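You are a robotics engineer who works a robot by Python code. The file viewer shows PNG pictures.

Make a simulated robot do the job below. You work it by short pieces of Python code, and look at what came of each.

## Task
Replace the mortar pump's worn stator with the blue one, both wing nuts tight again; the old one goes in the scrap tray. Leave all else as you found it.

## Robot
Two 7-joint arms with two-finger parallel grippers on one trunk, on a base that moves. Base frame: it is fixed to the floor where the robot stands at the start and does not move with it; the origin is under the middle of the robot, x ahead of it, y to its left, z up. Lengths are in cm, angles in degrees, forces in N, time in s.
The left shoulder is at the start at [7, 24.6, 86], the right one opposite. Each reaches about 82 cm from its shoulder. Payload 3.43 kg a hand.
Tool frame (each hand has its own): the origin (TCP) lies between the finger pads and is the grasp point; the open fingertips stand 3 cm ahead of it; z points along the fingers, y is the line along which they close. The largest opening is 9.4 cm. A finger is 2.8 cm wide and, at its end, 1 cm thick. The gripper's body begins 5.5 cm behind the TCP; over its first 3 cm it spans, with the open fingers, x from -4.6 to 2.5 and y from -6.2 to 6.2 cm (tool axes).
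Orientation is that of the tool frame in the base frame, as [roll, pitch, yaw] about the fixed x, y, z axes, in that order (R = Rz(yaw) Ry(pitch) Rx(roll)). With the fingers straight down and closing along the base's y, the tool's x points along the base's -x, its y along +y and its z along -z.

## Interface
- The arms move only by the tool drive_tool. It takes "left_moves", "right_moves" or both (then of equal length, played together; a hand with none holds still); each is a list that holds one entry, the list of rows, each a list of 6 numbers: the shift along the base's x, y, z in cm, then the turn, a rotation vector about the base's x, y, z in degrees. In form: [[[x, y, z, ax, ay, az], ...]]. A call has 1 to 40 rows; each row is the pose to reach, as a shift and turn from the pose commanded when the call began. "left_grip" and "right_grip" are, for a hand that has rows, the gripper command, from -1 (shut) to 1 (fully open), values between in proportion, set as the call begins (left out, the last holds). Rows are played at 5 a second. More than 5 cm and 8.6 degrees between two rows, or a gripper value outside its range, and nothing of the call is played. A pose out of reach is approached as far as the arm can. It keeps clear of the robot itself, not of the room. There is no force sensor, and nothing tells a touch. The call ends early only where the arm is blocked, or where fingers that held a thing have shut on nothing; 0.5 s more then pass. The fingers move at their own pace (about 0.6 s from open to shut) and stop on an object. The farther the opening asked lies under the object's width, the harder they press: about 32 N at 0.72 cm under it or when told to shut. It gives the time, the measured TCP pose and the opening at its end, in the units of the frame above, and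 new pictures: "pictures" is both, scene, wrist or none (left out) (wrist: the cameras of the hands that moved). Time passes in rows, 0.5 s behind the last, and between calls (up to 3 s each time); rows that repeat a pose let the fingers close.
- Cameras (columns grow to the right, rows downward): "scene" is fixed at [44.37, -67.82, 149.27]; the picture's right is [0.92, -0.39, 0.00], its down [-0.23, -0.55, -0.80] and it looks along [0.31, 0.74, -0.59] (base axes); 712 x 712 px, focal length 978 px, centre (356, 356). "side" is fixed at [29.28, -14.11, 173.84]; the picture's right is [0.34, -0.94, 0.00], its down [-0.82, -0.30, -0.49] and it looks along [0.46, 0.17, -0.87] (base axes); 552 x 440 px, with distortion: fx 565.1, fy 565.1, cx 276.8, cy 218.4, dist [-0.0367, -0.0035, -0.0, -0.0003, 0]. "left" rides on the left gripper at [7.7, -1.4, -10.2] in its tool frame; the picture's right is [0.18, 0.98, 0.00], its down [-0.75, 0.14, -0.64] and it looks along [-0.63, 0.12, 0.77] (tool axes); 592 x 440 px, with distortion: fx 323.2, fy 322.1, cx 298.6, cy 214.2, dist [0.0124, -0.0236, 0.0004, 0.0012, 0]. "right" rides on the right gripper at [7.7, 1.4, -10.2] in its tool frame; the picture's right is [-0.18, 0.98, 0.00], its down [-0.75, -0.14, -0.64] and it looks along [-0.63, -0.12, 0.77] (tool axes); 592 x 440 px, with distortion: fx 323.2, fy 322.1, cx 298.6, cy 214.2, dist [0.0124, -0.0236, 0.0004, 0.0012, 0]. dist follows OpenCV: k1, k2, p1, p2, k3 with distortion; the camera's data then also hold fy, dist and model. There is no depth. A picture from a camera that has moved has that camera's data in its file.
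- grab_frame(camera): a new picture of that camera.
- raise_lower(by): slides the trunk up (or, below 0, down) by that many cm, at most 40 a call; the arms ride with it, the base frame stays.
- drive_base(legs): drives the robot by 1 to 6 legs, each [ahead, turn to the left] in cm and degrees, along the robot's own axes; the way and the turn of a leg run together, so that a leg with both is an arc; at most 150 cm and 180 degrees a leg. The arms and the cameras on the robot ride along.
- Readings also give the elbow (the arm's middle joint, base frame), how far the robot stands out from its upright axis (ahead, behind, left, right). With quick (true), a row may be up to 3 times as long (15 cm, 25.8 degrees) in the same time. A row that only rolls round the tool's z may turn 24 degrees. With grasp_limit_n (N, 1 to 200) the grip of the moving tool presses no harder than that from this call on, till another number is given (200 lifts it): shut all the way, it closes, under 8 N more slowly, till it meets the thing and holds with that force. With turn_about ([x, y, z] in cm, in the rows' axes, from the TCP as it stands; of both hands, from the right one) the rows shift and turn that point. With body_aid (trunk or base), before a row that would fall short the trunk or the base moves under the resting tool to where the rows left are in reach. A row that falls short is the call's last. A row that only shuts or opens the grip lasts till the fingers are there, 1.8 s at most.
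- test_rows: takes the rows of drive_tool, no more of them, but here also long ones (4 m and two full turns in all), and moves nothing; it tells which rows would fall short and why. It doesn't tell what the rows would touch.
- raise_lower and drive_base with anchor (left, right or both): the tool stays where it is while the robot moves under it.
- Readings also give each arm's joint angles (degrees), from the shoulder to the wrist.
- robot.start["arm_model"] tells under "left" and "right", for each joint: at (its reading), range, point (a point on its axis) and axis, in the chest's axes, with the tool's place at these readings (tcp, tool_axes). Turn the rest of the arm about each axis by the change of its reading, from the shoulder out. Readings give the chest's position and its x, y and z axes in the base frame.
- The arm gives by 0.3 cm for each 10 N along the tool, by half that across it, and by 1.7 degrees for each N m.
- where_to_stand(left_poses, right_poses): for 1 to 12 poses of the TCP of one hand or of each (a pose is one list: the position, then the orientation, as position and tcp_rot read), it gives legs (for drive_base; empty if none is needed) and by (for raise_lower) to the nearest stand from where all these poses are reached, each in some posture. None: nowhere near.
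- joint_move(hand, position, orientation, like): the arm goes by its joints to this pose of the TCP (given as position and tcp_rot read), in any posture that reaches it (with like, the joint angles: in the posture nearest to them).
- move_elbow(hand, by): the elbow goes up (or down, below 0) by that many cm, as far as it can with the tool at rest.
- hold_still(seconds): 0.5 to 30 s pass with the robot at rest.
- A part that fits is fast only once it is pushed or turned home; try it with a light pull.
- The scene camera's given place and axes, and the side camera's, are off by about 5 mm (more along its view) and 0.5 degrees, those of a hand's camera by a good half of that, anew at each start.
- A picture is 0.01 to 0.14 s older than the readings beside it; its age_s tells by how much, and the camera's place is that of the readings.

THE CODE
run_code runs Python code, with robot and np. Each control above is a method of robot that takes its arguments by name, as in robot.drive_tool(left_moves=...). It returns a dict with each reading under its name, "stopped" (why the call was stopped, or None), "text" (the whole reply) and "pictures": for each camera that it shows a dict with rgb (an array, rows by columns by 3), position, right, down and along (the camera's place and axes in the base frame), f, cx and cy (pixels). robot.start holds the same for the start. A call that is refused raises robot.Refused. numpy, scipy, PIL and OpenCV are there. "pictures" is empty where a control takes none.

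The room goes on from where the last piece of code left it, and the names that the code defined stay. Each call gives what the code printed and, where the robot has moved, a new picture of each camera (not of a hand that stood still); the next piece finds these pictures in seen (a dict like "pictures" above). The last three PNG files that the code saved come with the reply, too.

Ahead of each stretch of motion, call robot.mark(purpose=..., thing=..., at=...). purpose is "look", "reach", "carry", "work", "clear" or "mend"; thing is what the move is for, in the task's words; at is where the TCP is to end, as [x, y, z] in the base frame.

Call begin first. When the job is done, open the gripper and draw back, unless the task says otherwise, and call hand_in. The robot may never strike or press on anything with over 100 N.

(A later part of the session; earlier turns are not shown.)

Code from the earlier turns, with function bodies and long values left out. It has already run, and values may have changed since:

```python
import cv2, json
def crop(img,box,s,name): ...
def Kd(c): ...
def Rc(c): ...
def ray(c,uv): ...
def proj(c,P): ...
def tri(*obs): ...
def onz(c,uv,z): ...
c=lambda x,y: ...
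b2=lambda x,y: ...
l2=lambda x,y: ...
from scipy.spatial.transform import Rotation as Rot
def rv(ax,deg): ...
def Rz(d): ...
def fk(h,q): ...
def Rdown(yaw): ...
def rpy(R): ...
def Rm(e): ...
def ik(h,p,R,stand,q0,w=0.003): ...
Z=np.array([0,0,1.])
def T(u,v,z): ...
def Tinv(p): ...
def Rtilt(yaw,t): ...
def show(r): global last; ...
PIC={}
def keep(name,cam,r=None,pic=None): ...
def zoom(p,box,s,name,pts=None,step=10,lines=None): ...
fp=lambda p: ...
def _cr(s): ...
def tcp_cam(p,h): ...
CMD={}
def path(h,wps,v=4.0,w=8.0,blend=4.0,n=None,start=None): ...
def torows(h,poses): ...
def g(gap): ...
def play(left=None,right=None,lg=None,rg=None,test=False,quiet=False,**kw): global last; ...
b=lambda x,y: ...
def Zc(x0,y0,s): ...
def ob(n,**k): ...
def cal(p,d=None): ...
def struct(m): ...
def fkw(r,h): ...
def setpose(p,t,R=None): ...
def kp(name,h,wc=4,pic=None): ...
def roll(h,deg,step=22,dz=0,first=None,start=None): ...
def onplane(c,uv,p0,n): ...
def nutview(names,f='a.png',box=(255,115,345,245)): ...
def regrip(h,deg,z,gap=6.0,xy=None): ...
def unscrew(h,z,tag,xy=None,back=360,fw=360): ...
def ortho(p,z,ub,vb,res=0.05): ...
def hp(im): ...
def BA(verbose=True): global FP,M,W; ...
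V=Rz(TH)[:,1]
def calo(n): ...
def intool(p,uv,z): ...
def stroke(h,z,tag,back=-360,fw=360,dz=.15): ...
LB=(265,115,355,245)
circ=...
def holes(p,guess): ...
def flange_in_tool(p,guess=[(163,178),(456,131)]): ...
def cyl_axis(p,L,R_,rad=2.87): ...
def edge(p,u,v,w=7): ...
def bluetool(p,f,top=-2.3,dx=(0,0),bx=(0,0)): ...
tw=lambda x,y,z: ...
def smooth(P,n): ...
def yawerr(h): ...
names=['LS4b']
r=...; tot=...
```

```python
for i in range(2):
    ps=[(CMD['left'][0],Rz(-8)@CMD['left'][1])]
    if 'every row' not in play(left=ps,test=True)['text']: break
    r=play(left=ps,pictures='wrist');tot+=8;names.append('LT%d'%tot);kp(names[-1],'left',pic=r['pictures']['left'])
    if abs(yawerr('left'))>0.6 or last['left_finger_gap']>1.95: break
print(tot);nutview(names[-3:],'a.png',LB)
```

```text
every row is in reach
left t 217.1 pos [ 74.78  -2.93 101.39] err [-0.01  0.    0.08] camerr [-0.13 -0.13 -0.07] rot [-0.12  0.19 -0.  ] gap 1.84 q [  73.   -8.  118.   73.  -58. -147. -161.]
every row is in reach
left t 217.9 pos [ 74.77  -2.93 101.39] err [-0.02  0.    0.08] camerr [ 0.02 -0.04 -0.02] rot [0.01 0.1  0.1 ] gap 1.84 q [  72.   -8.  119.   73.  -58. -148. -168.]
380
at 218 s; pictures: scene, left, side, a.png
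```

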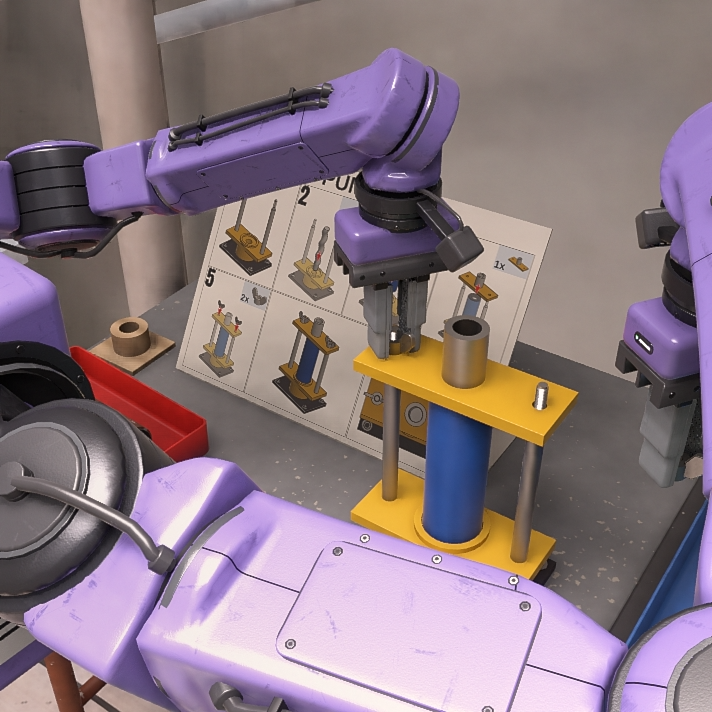

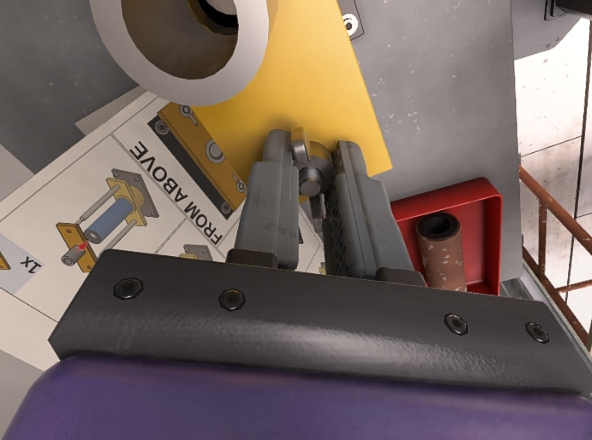

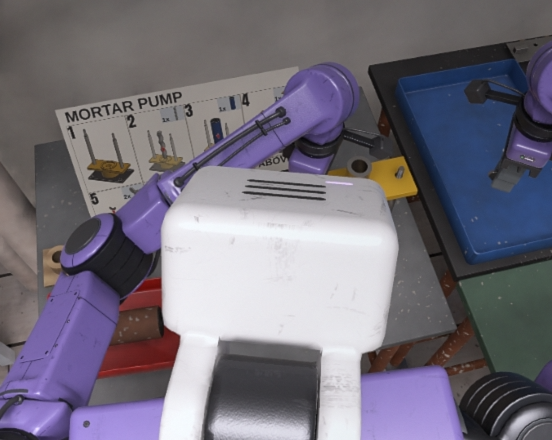

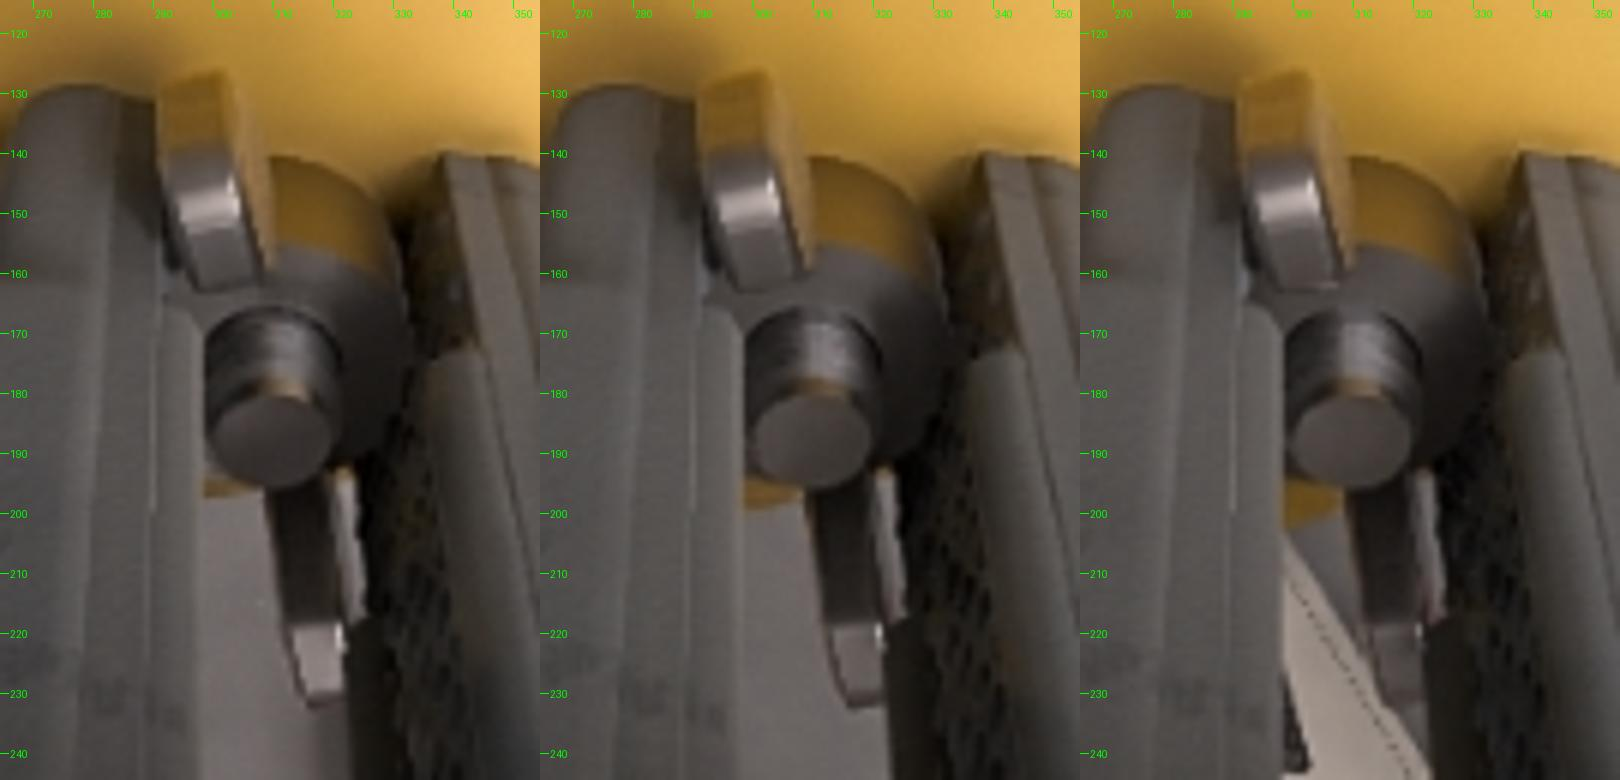

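```python
from scipy.ndimage import map_coordinates
def regrip(h,deg,z,gap=6.0,xy=None,tag='open'):
    p,R=CMD[h];p=np.array([*(p[:2] if xy is None else xy),z]);k='lg' if h=='left' else 'rg'
    r=play(**{h:[(p,R)]*2+roll(h,deg,step=23,first=[6,14],start=(p,R)),k:gap},pictures='both');kp(tag,h,pic=r['pictures'][h]);keep(tag+'s','scene',pic=r['pictures']['scene'])
    return play(**{h:[CMD[h]],k:0},pictures='wrist')
r=regrip('left',180,101.38,tag='LO5');kp('LS5a','left',pic=r['pictures']['left'])
def protr(p,zh=2.0,dz0=.85):
    q=cal(p);im=cv2.GaussianBlur(p['rgb'].astype(float),(0,0),.6);th=np.linspace(0,2*np.pi,72,endpoint=False)
    cp=lambda x,y,z,r_:proj(q,[p['tp']+p['tR']@[x+r_*np.cos(t),y+r_*np.sin(t),z] for t in th])
    def score(x,y,z,r_):
        A_,B_=cp(x,y,z,r_-.03),cp(x,y,z,r_+.03);s=lambda P:np.stack([map_coordinates(im[...,k],P[:,::-1].T,order=1) for k in range(3)],1)
        return np.log(1+np.linalg.norm(s(A_)-s(B_),axis=1)/6).mean()
    from scipy.optimize import minimize
    r1_=min((minimize(lambda v:-score(v[0],v[1],zh,v[2]),[x0,0,1.0],method='Nelder-Mead',options=dict(initial_simplex=np.array([x0,0,1.0])+np.r_[np.zeros((1,3)),np.eye(3)*.03],xatol=1e-3)) for x0 in(-.1,-.05,0,.05,.1,.2)),key=lambda r:r.fun).x
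    r2_=min((minimize(lambda v:-score(r1_[0],v[0],zh-v[1],v[2]),[0,d0,.39],method='Nelder-Mead',options=dict(initial_simplex=np.array([r1_[1],d0,.39])+np.r_[np.zeros((1,3)),np.eye(3)*.02],xatol=1e-3)) for d0 in(dz0-.1,dz0,dz0+.1)),key=lambda r:r.fun).x
    return r1_.round(3).tolist(),r2_.round(3).tolist()
for n in('left10','LO5','right3'): print(n,protr(PIC[n]))
nutview(['left10','LO5'],'a.png',LB);nutview(['scene9','LO5s'],'b.png',(345,280,490,400))
```

```text
left t 221.0 pos [ 74.7   -2.98 101.46] err [-0.09 -0.05  0.08] camerr [-0.2  -0.09  0.06] rot [0.  0.  0.2] gap 5.98 q [  98.   -2.   88.   73.  -46. -109.   -9.]
left t 221.8 pos [ 74.86  -2.98 101.53] err [ 0.07 -0.05  0.15] camerr [-0.11 -0.02  0.05] rot [-0.  -0.   0.1] gap 1.89 q [  98.   -2.   88.   72.  -46. -109.   -9.]
left10 ([-0.074, -0.177, 1.044], [-0.173, 0.877, 0.415])
LO5 ([0.027, 0.075, 1.048], [0.062, 0.904, 0.404])
right3 ([0.213, -0.07, 1.037], [-0.067, 0.912, 0.397])
at 222 s; pictures: scene, left, side, a.png, b.png
```

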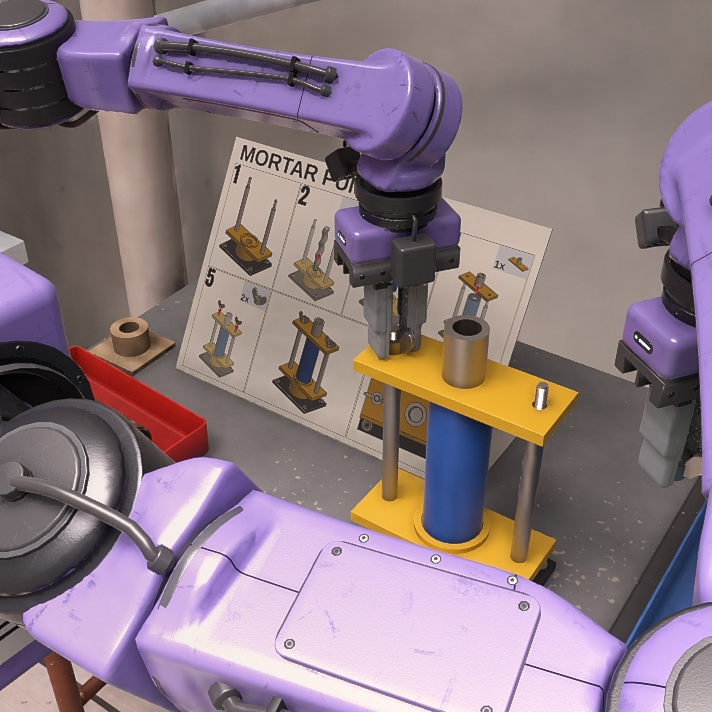

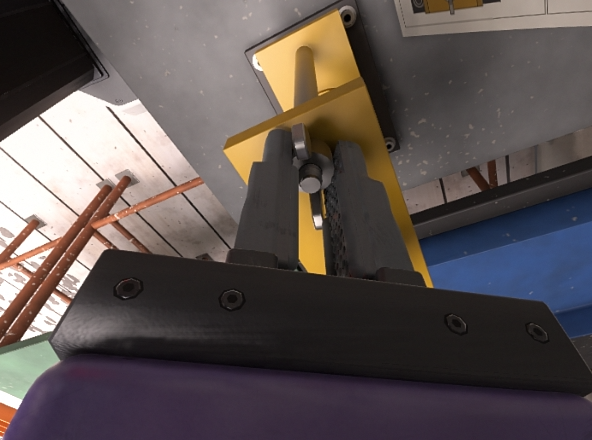

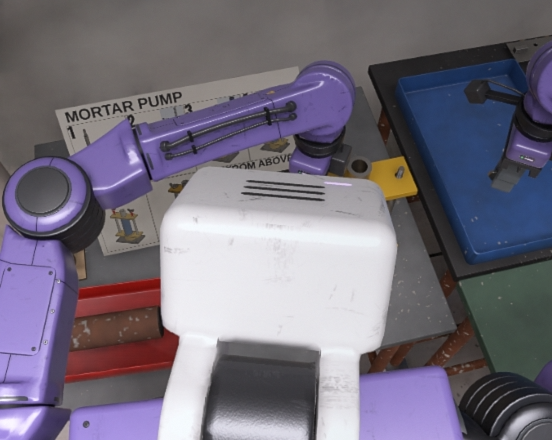

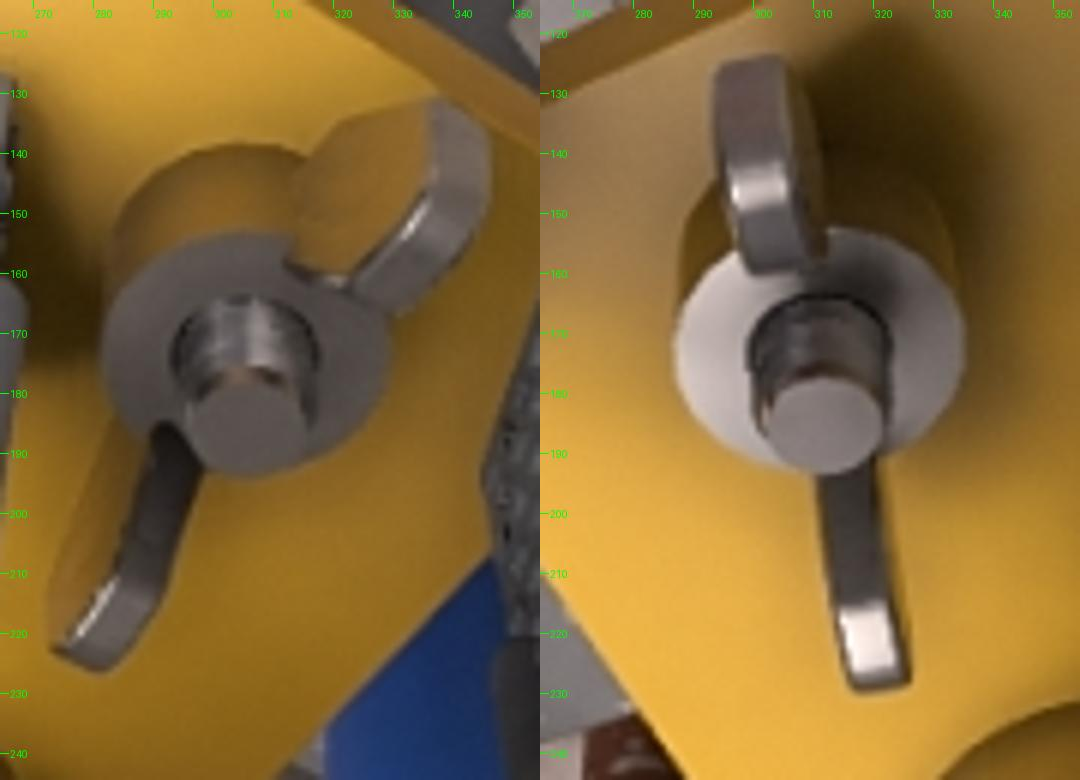

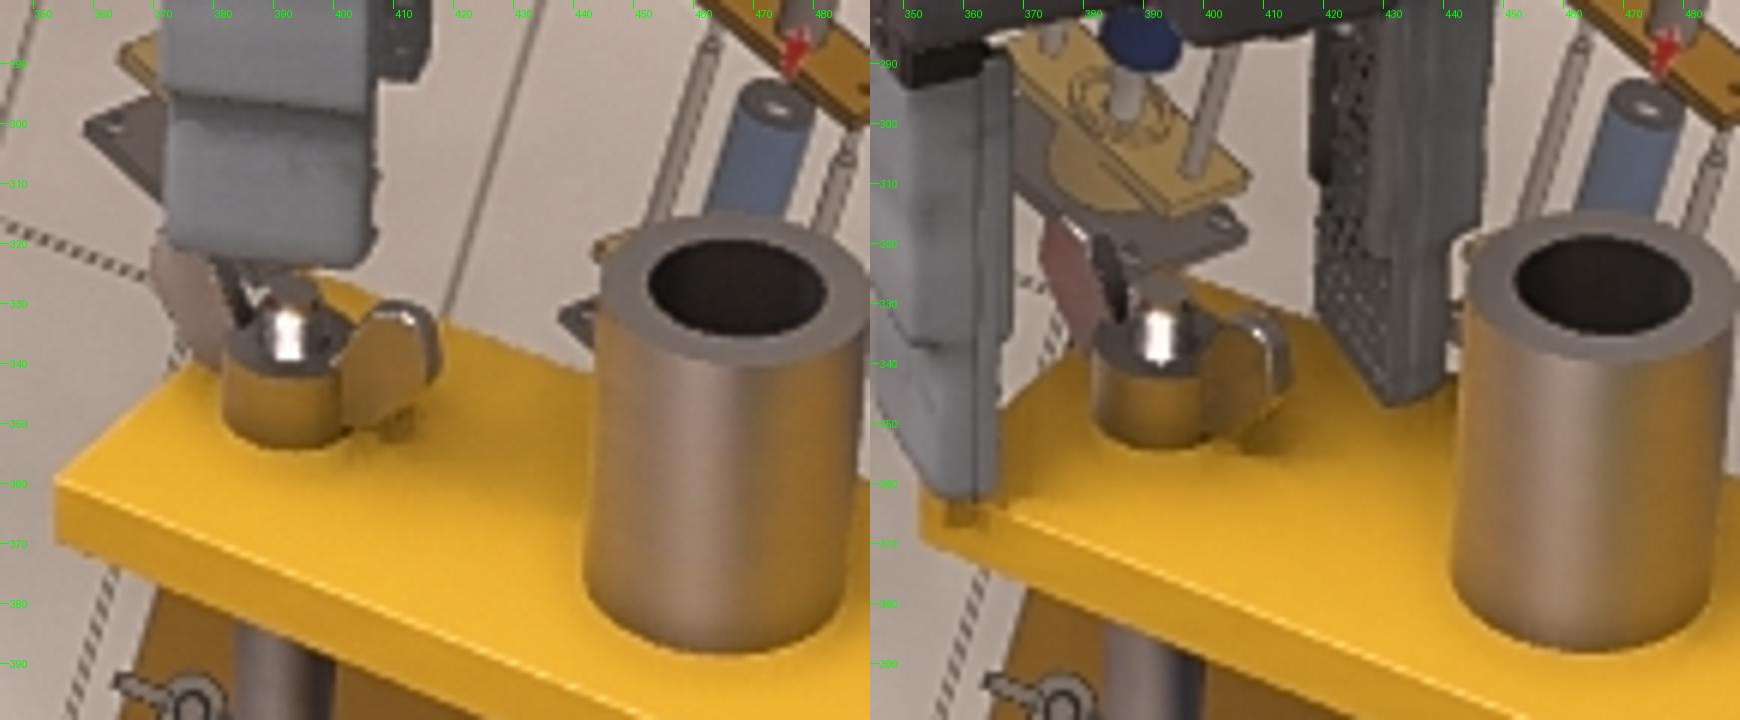

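```python
t2=0;names=['LS5a']
while abs(yawerr('left'))<0.6 and last['left_finger_gap']<1.97 and t2<60:
    r=play(left=[(CMD['left'][0]-Z*.004,Rz(-10)@CMD['left'][1])],pictures='wrist');t2+=10;names.append('LU%d'%t2);kp(names[-1],'left',pic=r['pictures']['left'])
print(t2);nutview(names[-3:],'a.png',LB)
```

```text
left t 222.5 pos [ 74.84  -2.98 101.53] err [ 0.05 -0.05  0.15] camerr [-0.07 -0.13 -0.09] rot [-0.  -0.   0.3] gap 1.86 q [  96.   -2.   90.   73.  -48. -112.  -18.]
left t 223.3 pos [ 74.83  -2.98 101.53] err [ 0.04 -0.05  0.16] camerr [-0.15 -0.08  0.02] rot [-0.  -0.   0.3] gap 1.86 q [  95.   -2.   91.   73.  -48. -113.  -27.]
left t 224.0 pos [ 74.82  -2.97 101.52] err [ 0.03 -0.04  0.15] camerr [-0.06 -0.14 -0.12] rot [-0.05 -0.08  0.2 ] gap 1.86 q [  94.   -2.   92.   73.  -49. -114.  -36.]
left t 224.7 pos [ 74.62  -3.07 101.44] err [-0.17 -0.14  0.08] camerr [-0.02 -0.07 -0.01] rot [0.07 0.07 0.5 ] gap 1.86 q [  92.   -2.   95.   73.  -50. -117.  -45.]
left t 225.5 pos [ 74.61  -3.06 101.44] err [-0.18 -0.13  0.08] camerr [-0.1  -0.12 -0.04] rot [0.08 0.06 0.4 ] gap 1.84 q [  91.   -3.   96.   73.  -50. -119.  -54.]
left t 226.1 pos [ 74.63  -3.04 101.43] err [-0.16 -0.11  0.07] camerr [-0.06  0.02  0.03] rot [-0.05  0.09  0.6 ] gap 1.85 q [  90.   -3.   98.   72.  -51. -120.  -63.]
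60
at 226 s; pictures: scene, left, side, a.png
```

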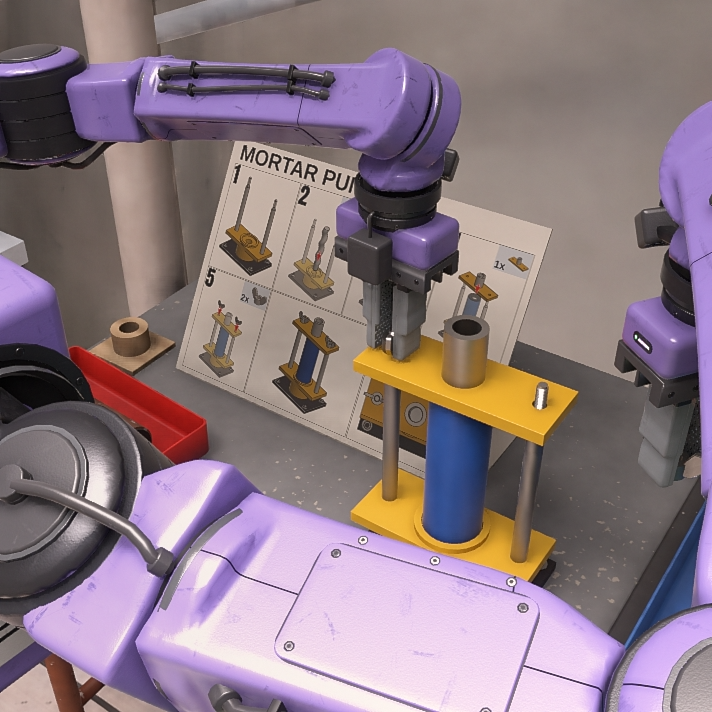

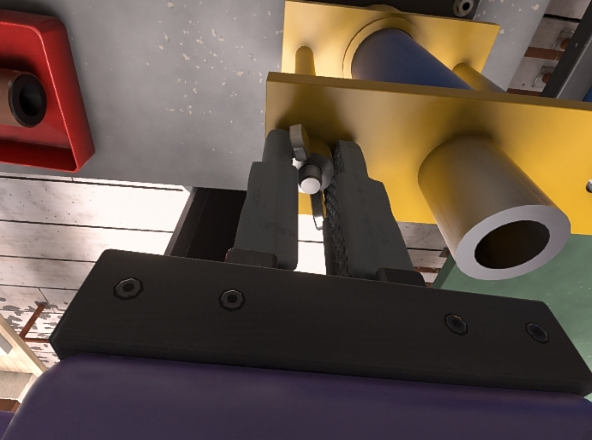

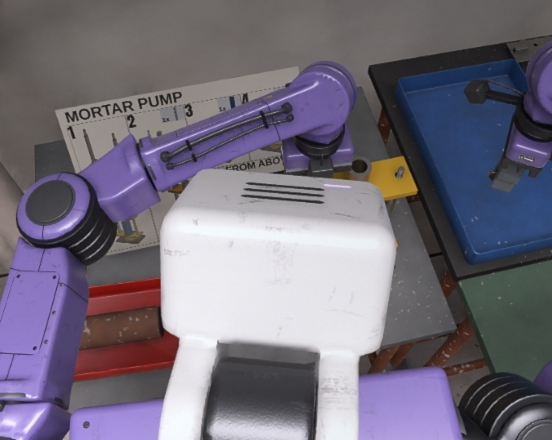

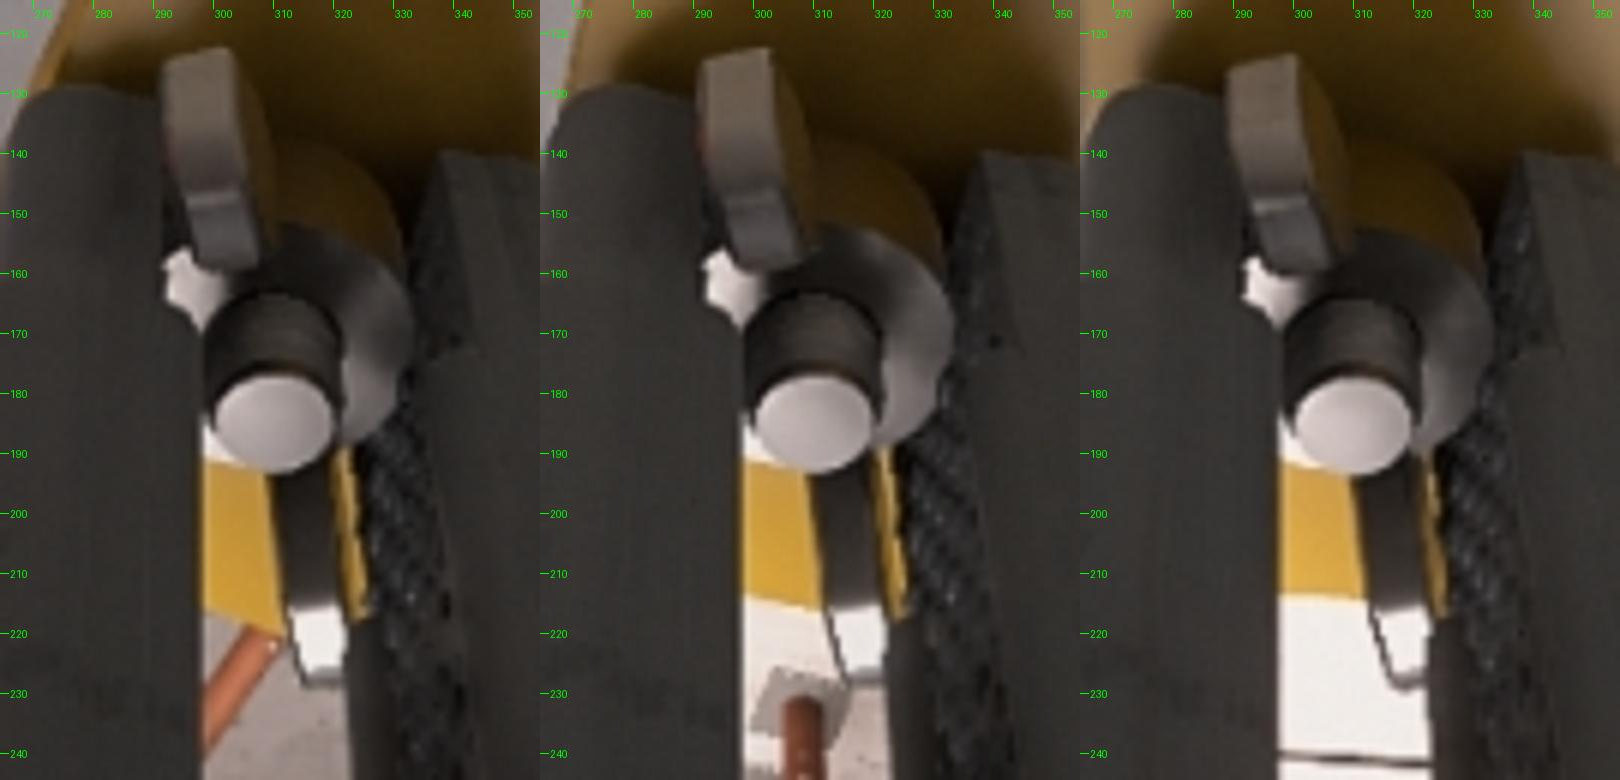

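```python
for i in range(2):
    r=play(left=[(CMD['left'][0],Rz(-7)@CMD['left'][1])],pictures='wrist');t2+=7;names.append('LU%d'%t2);kp(names[-1],'left',pic=r['pictures']['left'])
    if abs(yawerr('left'))>1.2 or last['left_finger_gap']>2.0: break
print(t2);nutview(names[-3:],'a.png',LB)
```

```text
left t 226.8 pos [ 74.64  -3.03 101.43] err [-0.15 -0.1   0.07] camerr [0.07 0.05 0.05] rot [0.06 0.13 1.1 ] gap 1.9 q [  89.   -3.   99.   72.  -51. -122.  -68.]
left t 227.4 pos [ 74.64  -3.02 101.43] err [-0.15 -0.09  0.07] camerr [-0.04 -0.03  0.03] rot [-0.05  0.19  1.3 ] gap 1.91 q [  89.   -3.  100.   72.  -52. -123.  -75.]
74
at 227 s; pictures: scene, left, side, a.png
```

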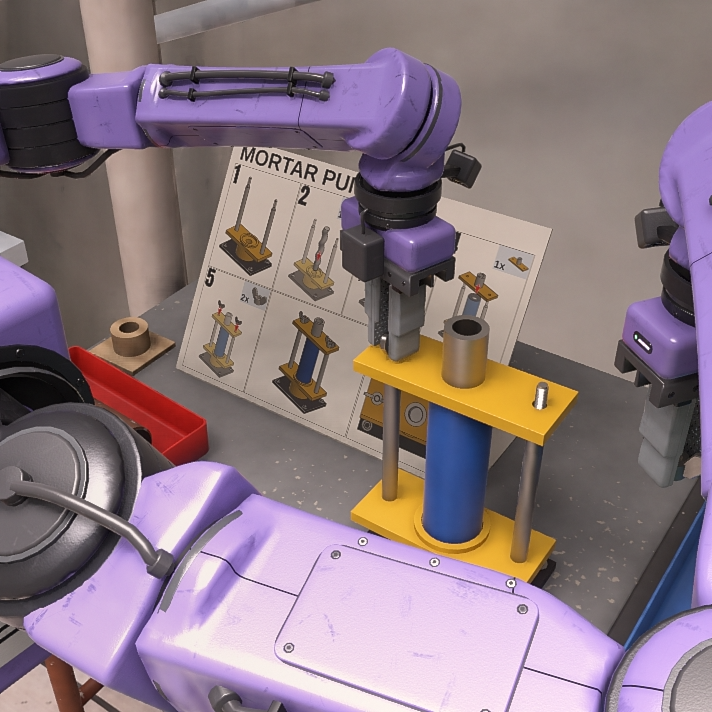

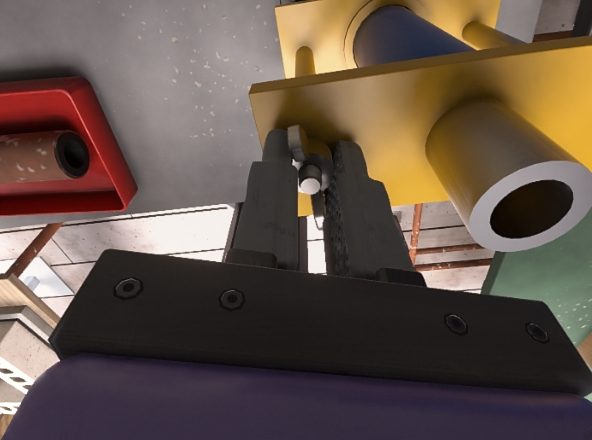

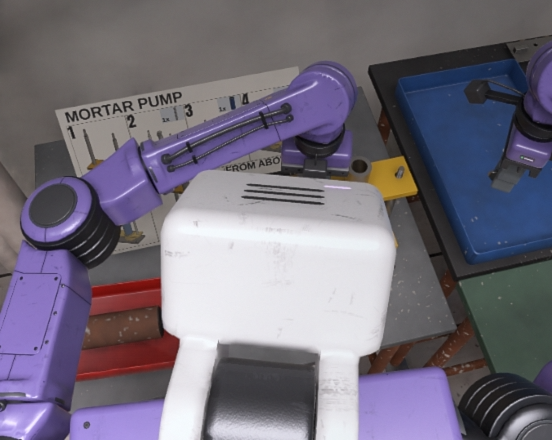

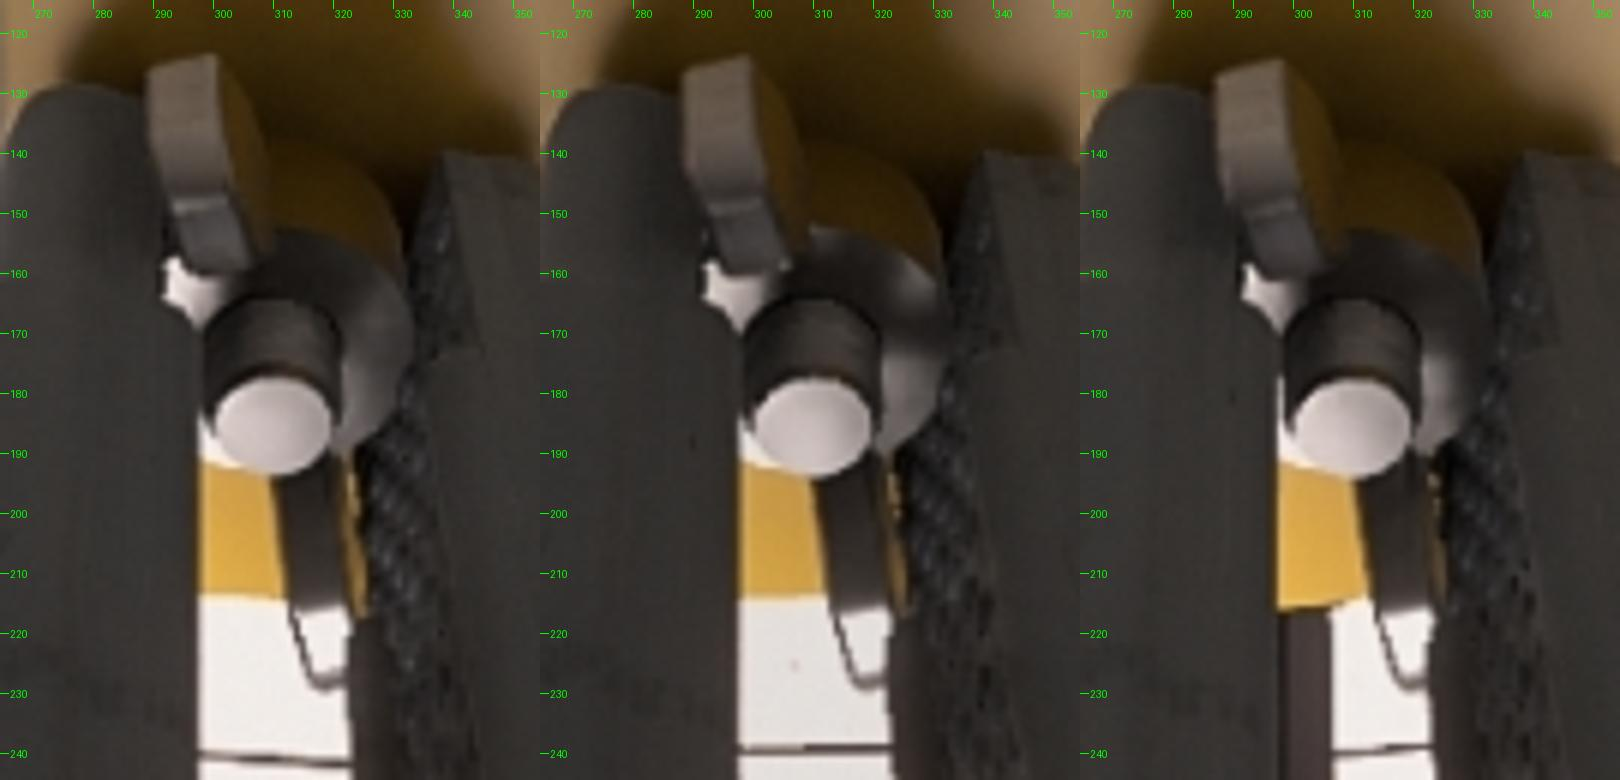

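```python
keep('scene36','scene')
print('nut in right tool',intool(PIC['right34'],(300.6,177.7),2.03),'before',intool(PIC['R5b'],(300.8,179.5),1.97))
RR=Rdown(283);SR=np.array([82.64,-15.08,0])-.07*RR[:,0]
p,R=CMD['left'];R=Rz(1.3)@R
pl=[(p,R)]*2+path('left',[(p+Z*6,R),(T(-1,27,110),R)],start=(p,R),blend=3,v=3.5)
pr=[CMD['right']]*5+path('right',[(SR+Z*106-V*1,RR),(SR+Z*104.15,RR)],v=3,blend=2)
print(len(pl),len(pr));t_=play(left=pl,right=pr,test=True)
if 'every row' in t_['text']:
    robot.mark(purpose='carry',thing='right wing nut',at=(SR+Z*102).tolist())
    r=play(left=pl,right=pr,lg=5.6,pictures='both');kp('right37','right',pic=r['pictures']['right']);kp('left37','left',pic=r['pictures']['left']);keep('scene37','scene',pic=r['pictures']['scene'])
    nutview(['scene35','scene37'],'a.png',(470,340,600,460));nutview(['scene0','scene37'],'b.png',(345,280,490,400))
    q=cal(PIC['right37']);zoom(q,(180,0,400,240),5,'c.png',proj(q,circ(W['studR'],.4,12)+circ(np.r_[W['studR'][:2],98.08],.5,12)+[W['c3']]))
```

```text
nut in right tool [ 0.06 -0.01  2.03] before [ 0.   -0.01  1.97]
11 12
every row is in reach
left t 230.3 pos [ 62.92  13.16 110.09] err [-0.34 -0.03  0.09] camerr [-0.1  -0.08  0.03] rot [ 0.1   0.02 -0.1 ] gap 5.6 q [  97.   35.  104.  106.  -30. -133.  -69.]
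right t 230.3 pos [ 82.5  -15.21 104.16] err [-0.16 -0.06  0.01] camerr [-0.18  0.06 -0.08] rot [0.19 0.05 0.2 ] gap 1.84 q [ 109.   59.   79.  106.  -42. -113. -173.]
at 230 s; pictures: scene, right, left, side, a.png, b.png, c.png
```

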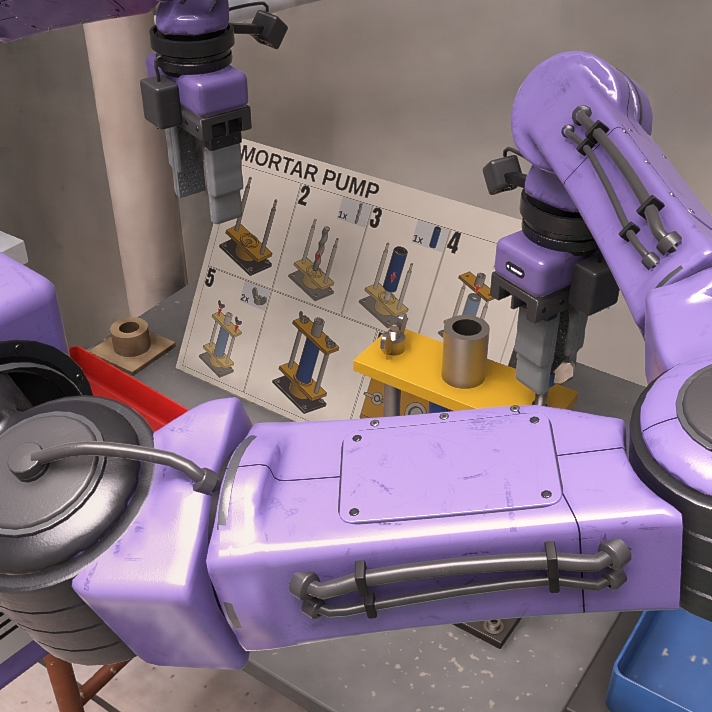

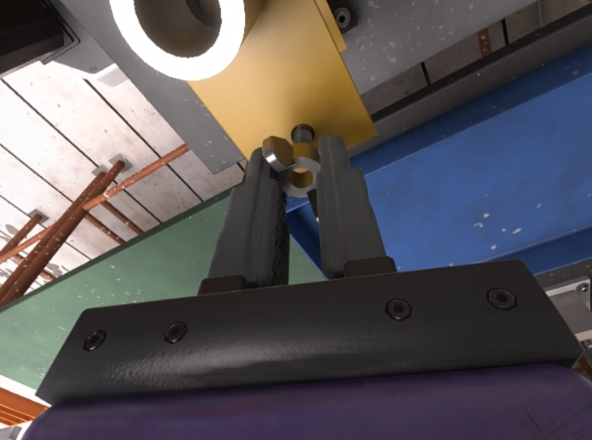

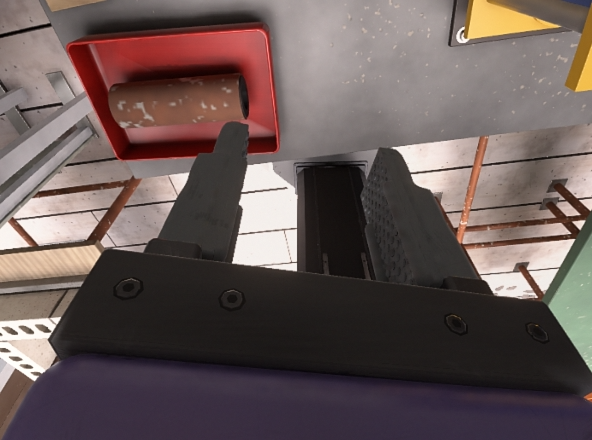

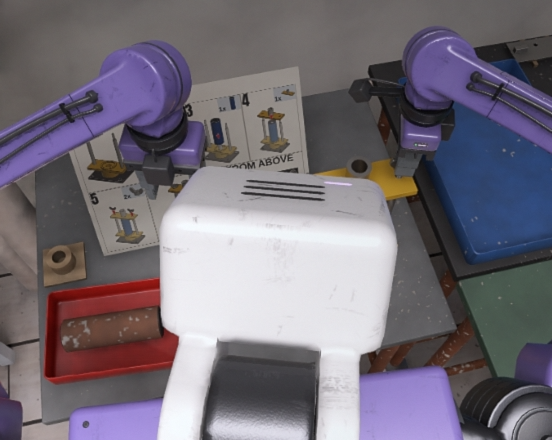

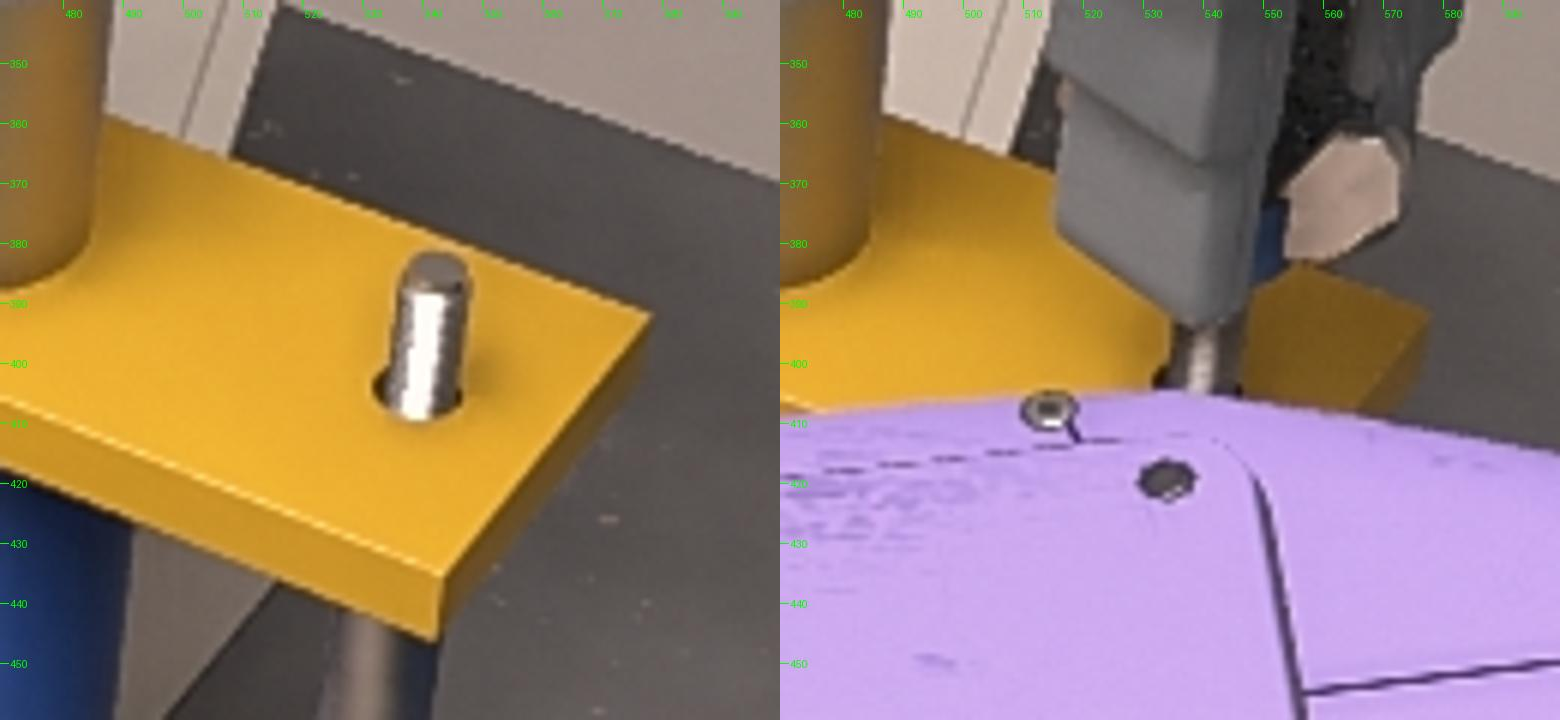

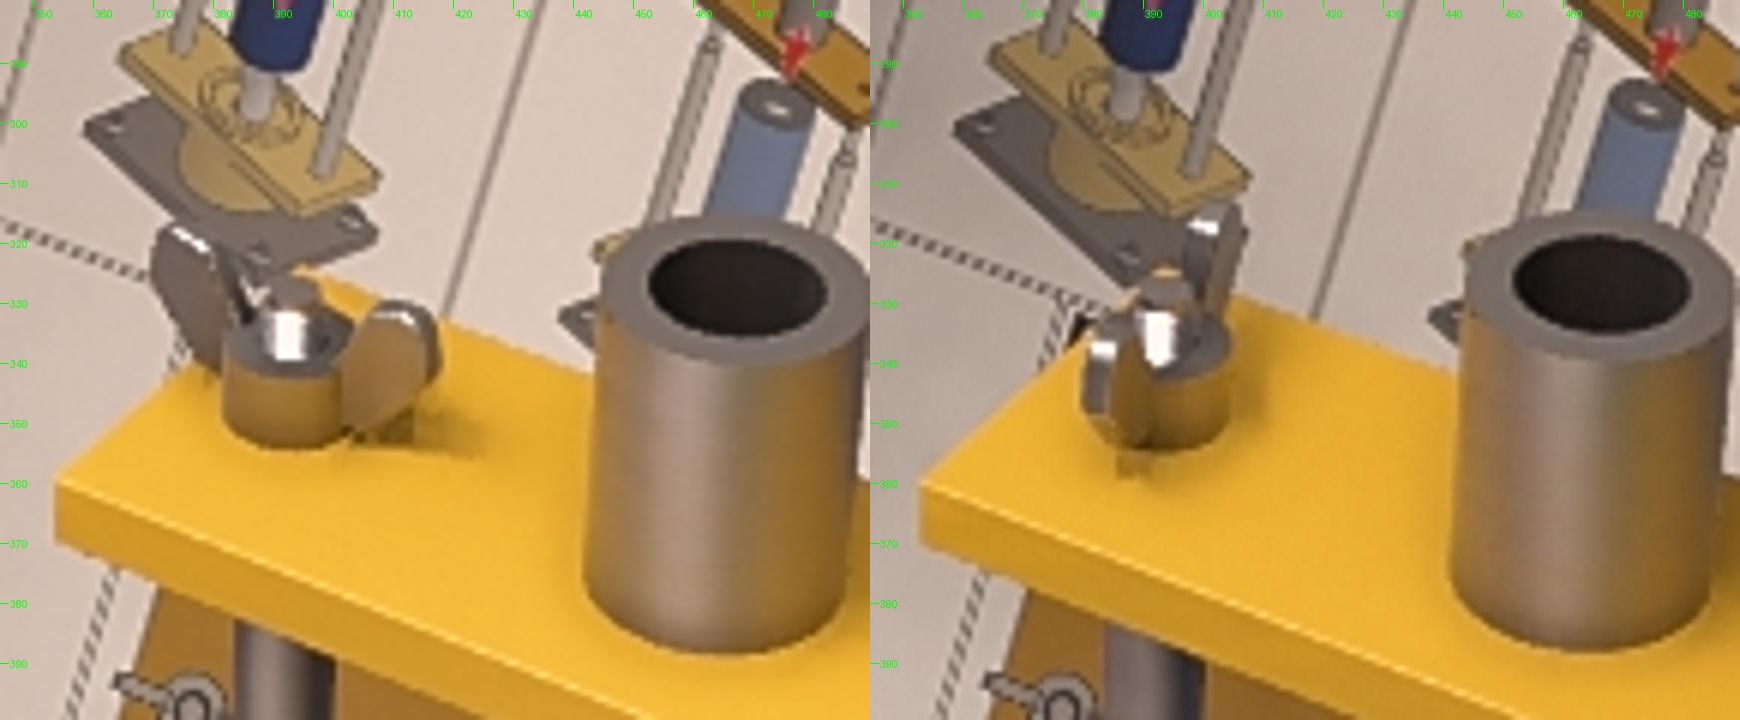

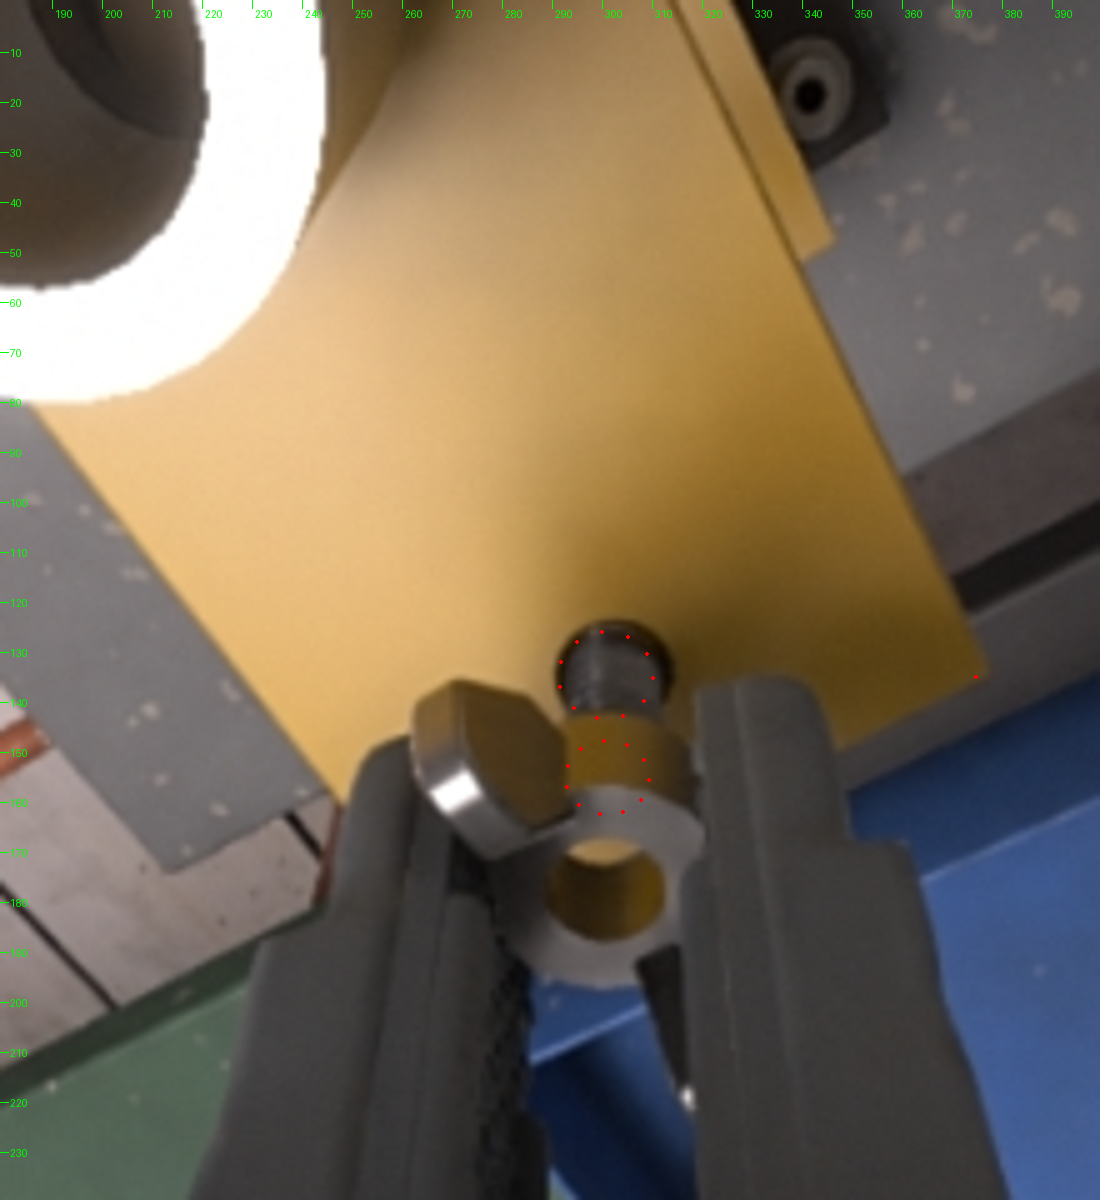

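```python
e=intool(PIC['right37'],(302.7,135.0),6.03);print(e)
SR2=CMD['right'][0]+RR@[np.clip(e[0]-.06,-.05,.05),e[1]+.01,0];SR2[2]=0;print(SR2)
r=play(right=[(SR2+Z*z,RR) for z in(103.95,103.65,103.3,103.0,102.7)],pictures='wrist');kp('right38','right',pic=r['pictures']['right'])
nutview(['right37','right38'],'a.png')
```

```text
[0.1  0.13 6.03]
[ 82.79 -15.07   0.  ]
right t 232.1 pos [ 82.7  -15.16 102.61] err [-0.09 -0.09 -0.09] camerr [-0.25 -0.07  0.08] rot [0.1  0.02 0.2 ] gap 1.84 q [ 106.   59.   81.  107.  -44. -112. -173.]
at 232 s; pictures: scene, right, side, a.png
```

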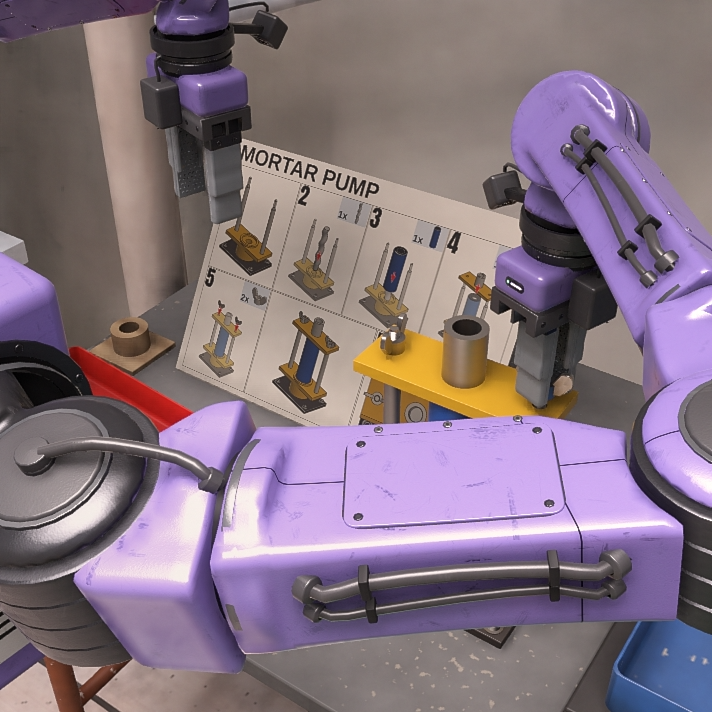

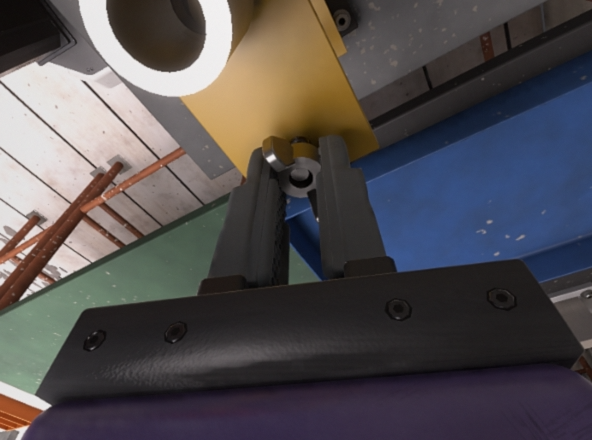

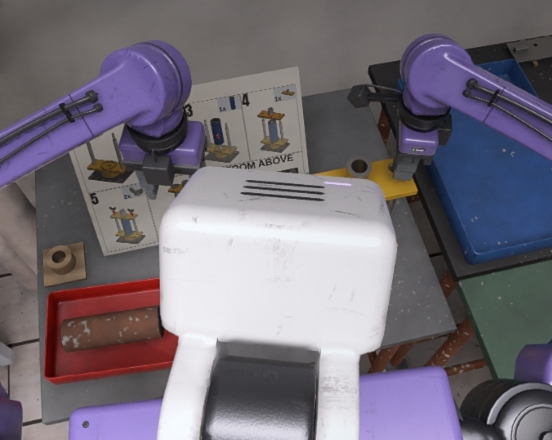

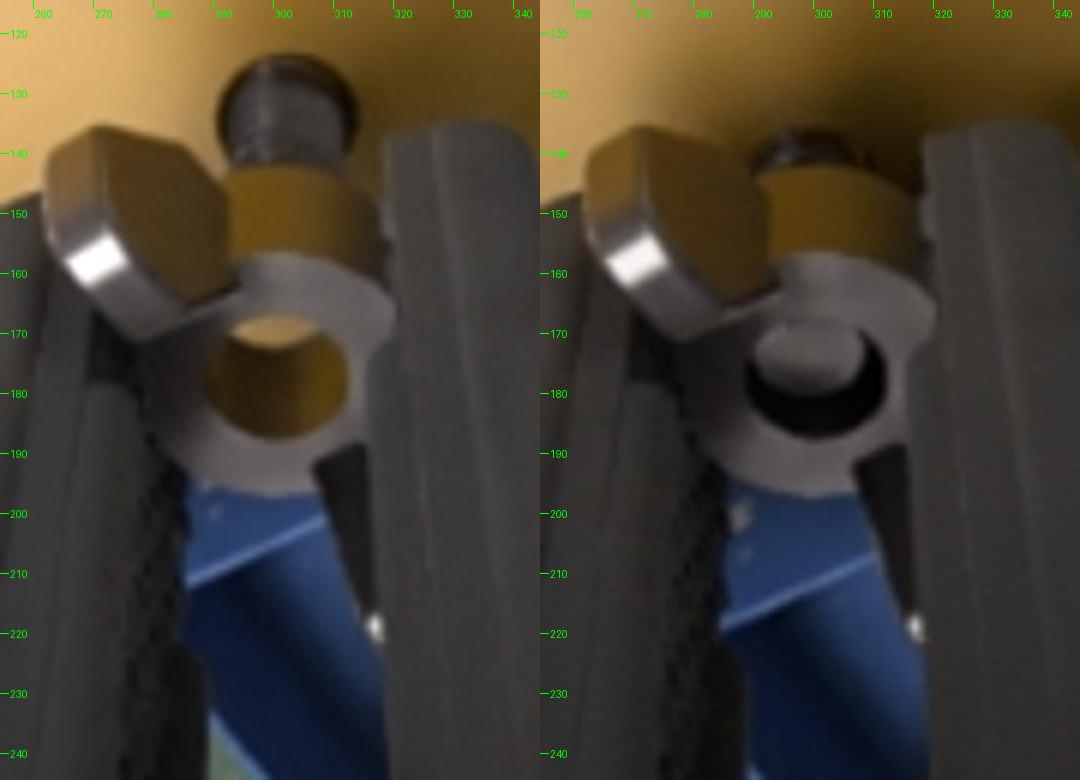

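```python
C1=np.array([82.69,-15.10,0])
pr=[((SR2*(1-k)+C1*k)+Z*z,RR) for k,z in((.2,102.35),(.4,102.0),(.6,101.72))]
pr+=[(C1+Z*101.72,Rz(-6)@RR)]
pr+=roll('right',-354,step=18,dz=-.15,first=[10,14],start=pr[-1])
t_=play(right=pr,test=True)
if 'every row' in t_['text']:
    robot.mark(purpose='work',thing='right wing nut',at=(C1+Z*101.35).tolist())
    r=play(right=pr,pictures='wrist');kp('right39','right',pic=r['pictures']['right'])
    nutview(['R3b','right39'],'a.png');print(protr(PIC['R3b'],dz0=.45),protr(PIC['right39'],dz0=.45),protr(PIC['left35'],dz0=.45))
```

```text
every row is in reach
right t 237.7 pos [ 82.52 -15.13 101.86] err [-0.17 -0.03  0.29] camerr [-0.04 -0.    0.23] rot [ 0.09 -0.39  0.1 ] gap 1.84 q [151.  28.  18. 107. -22. -66. 150.]
([0.106, -0.056, 1.059], [0.0, 0.529, 0.398]) ([0.21, 0.116, 0.871], [0.071, 0.702, 0.416]) ([0.048, 0.058, 1.065], [-0.055, 0.561, 0.449])
at 238 s; pictures: scene, right, side, a.png
```

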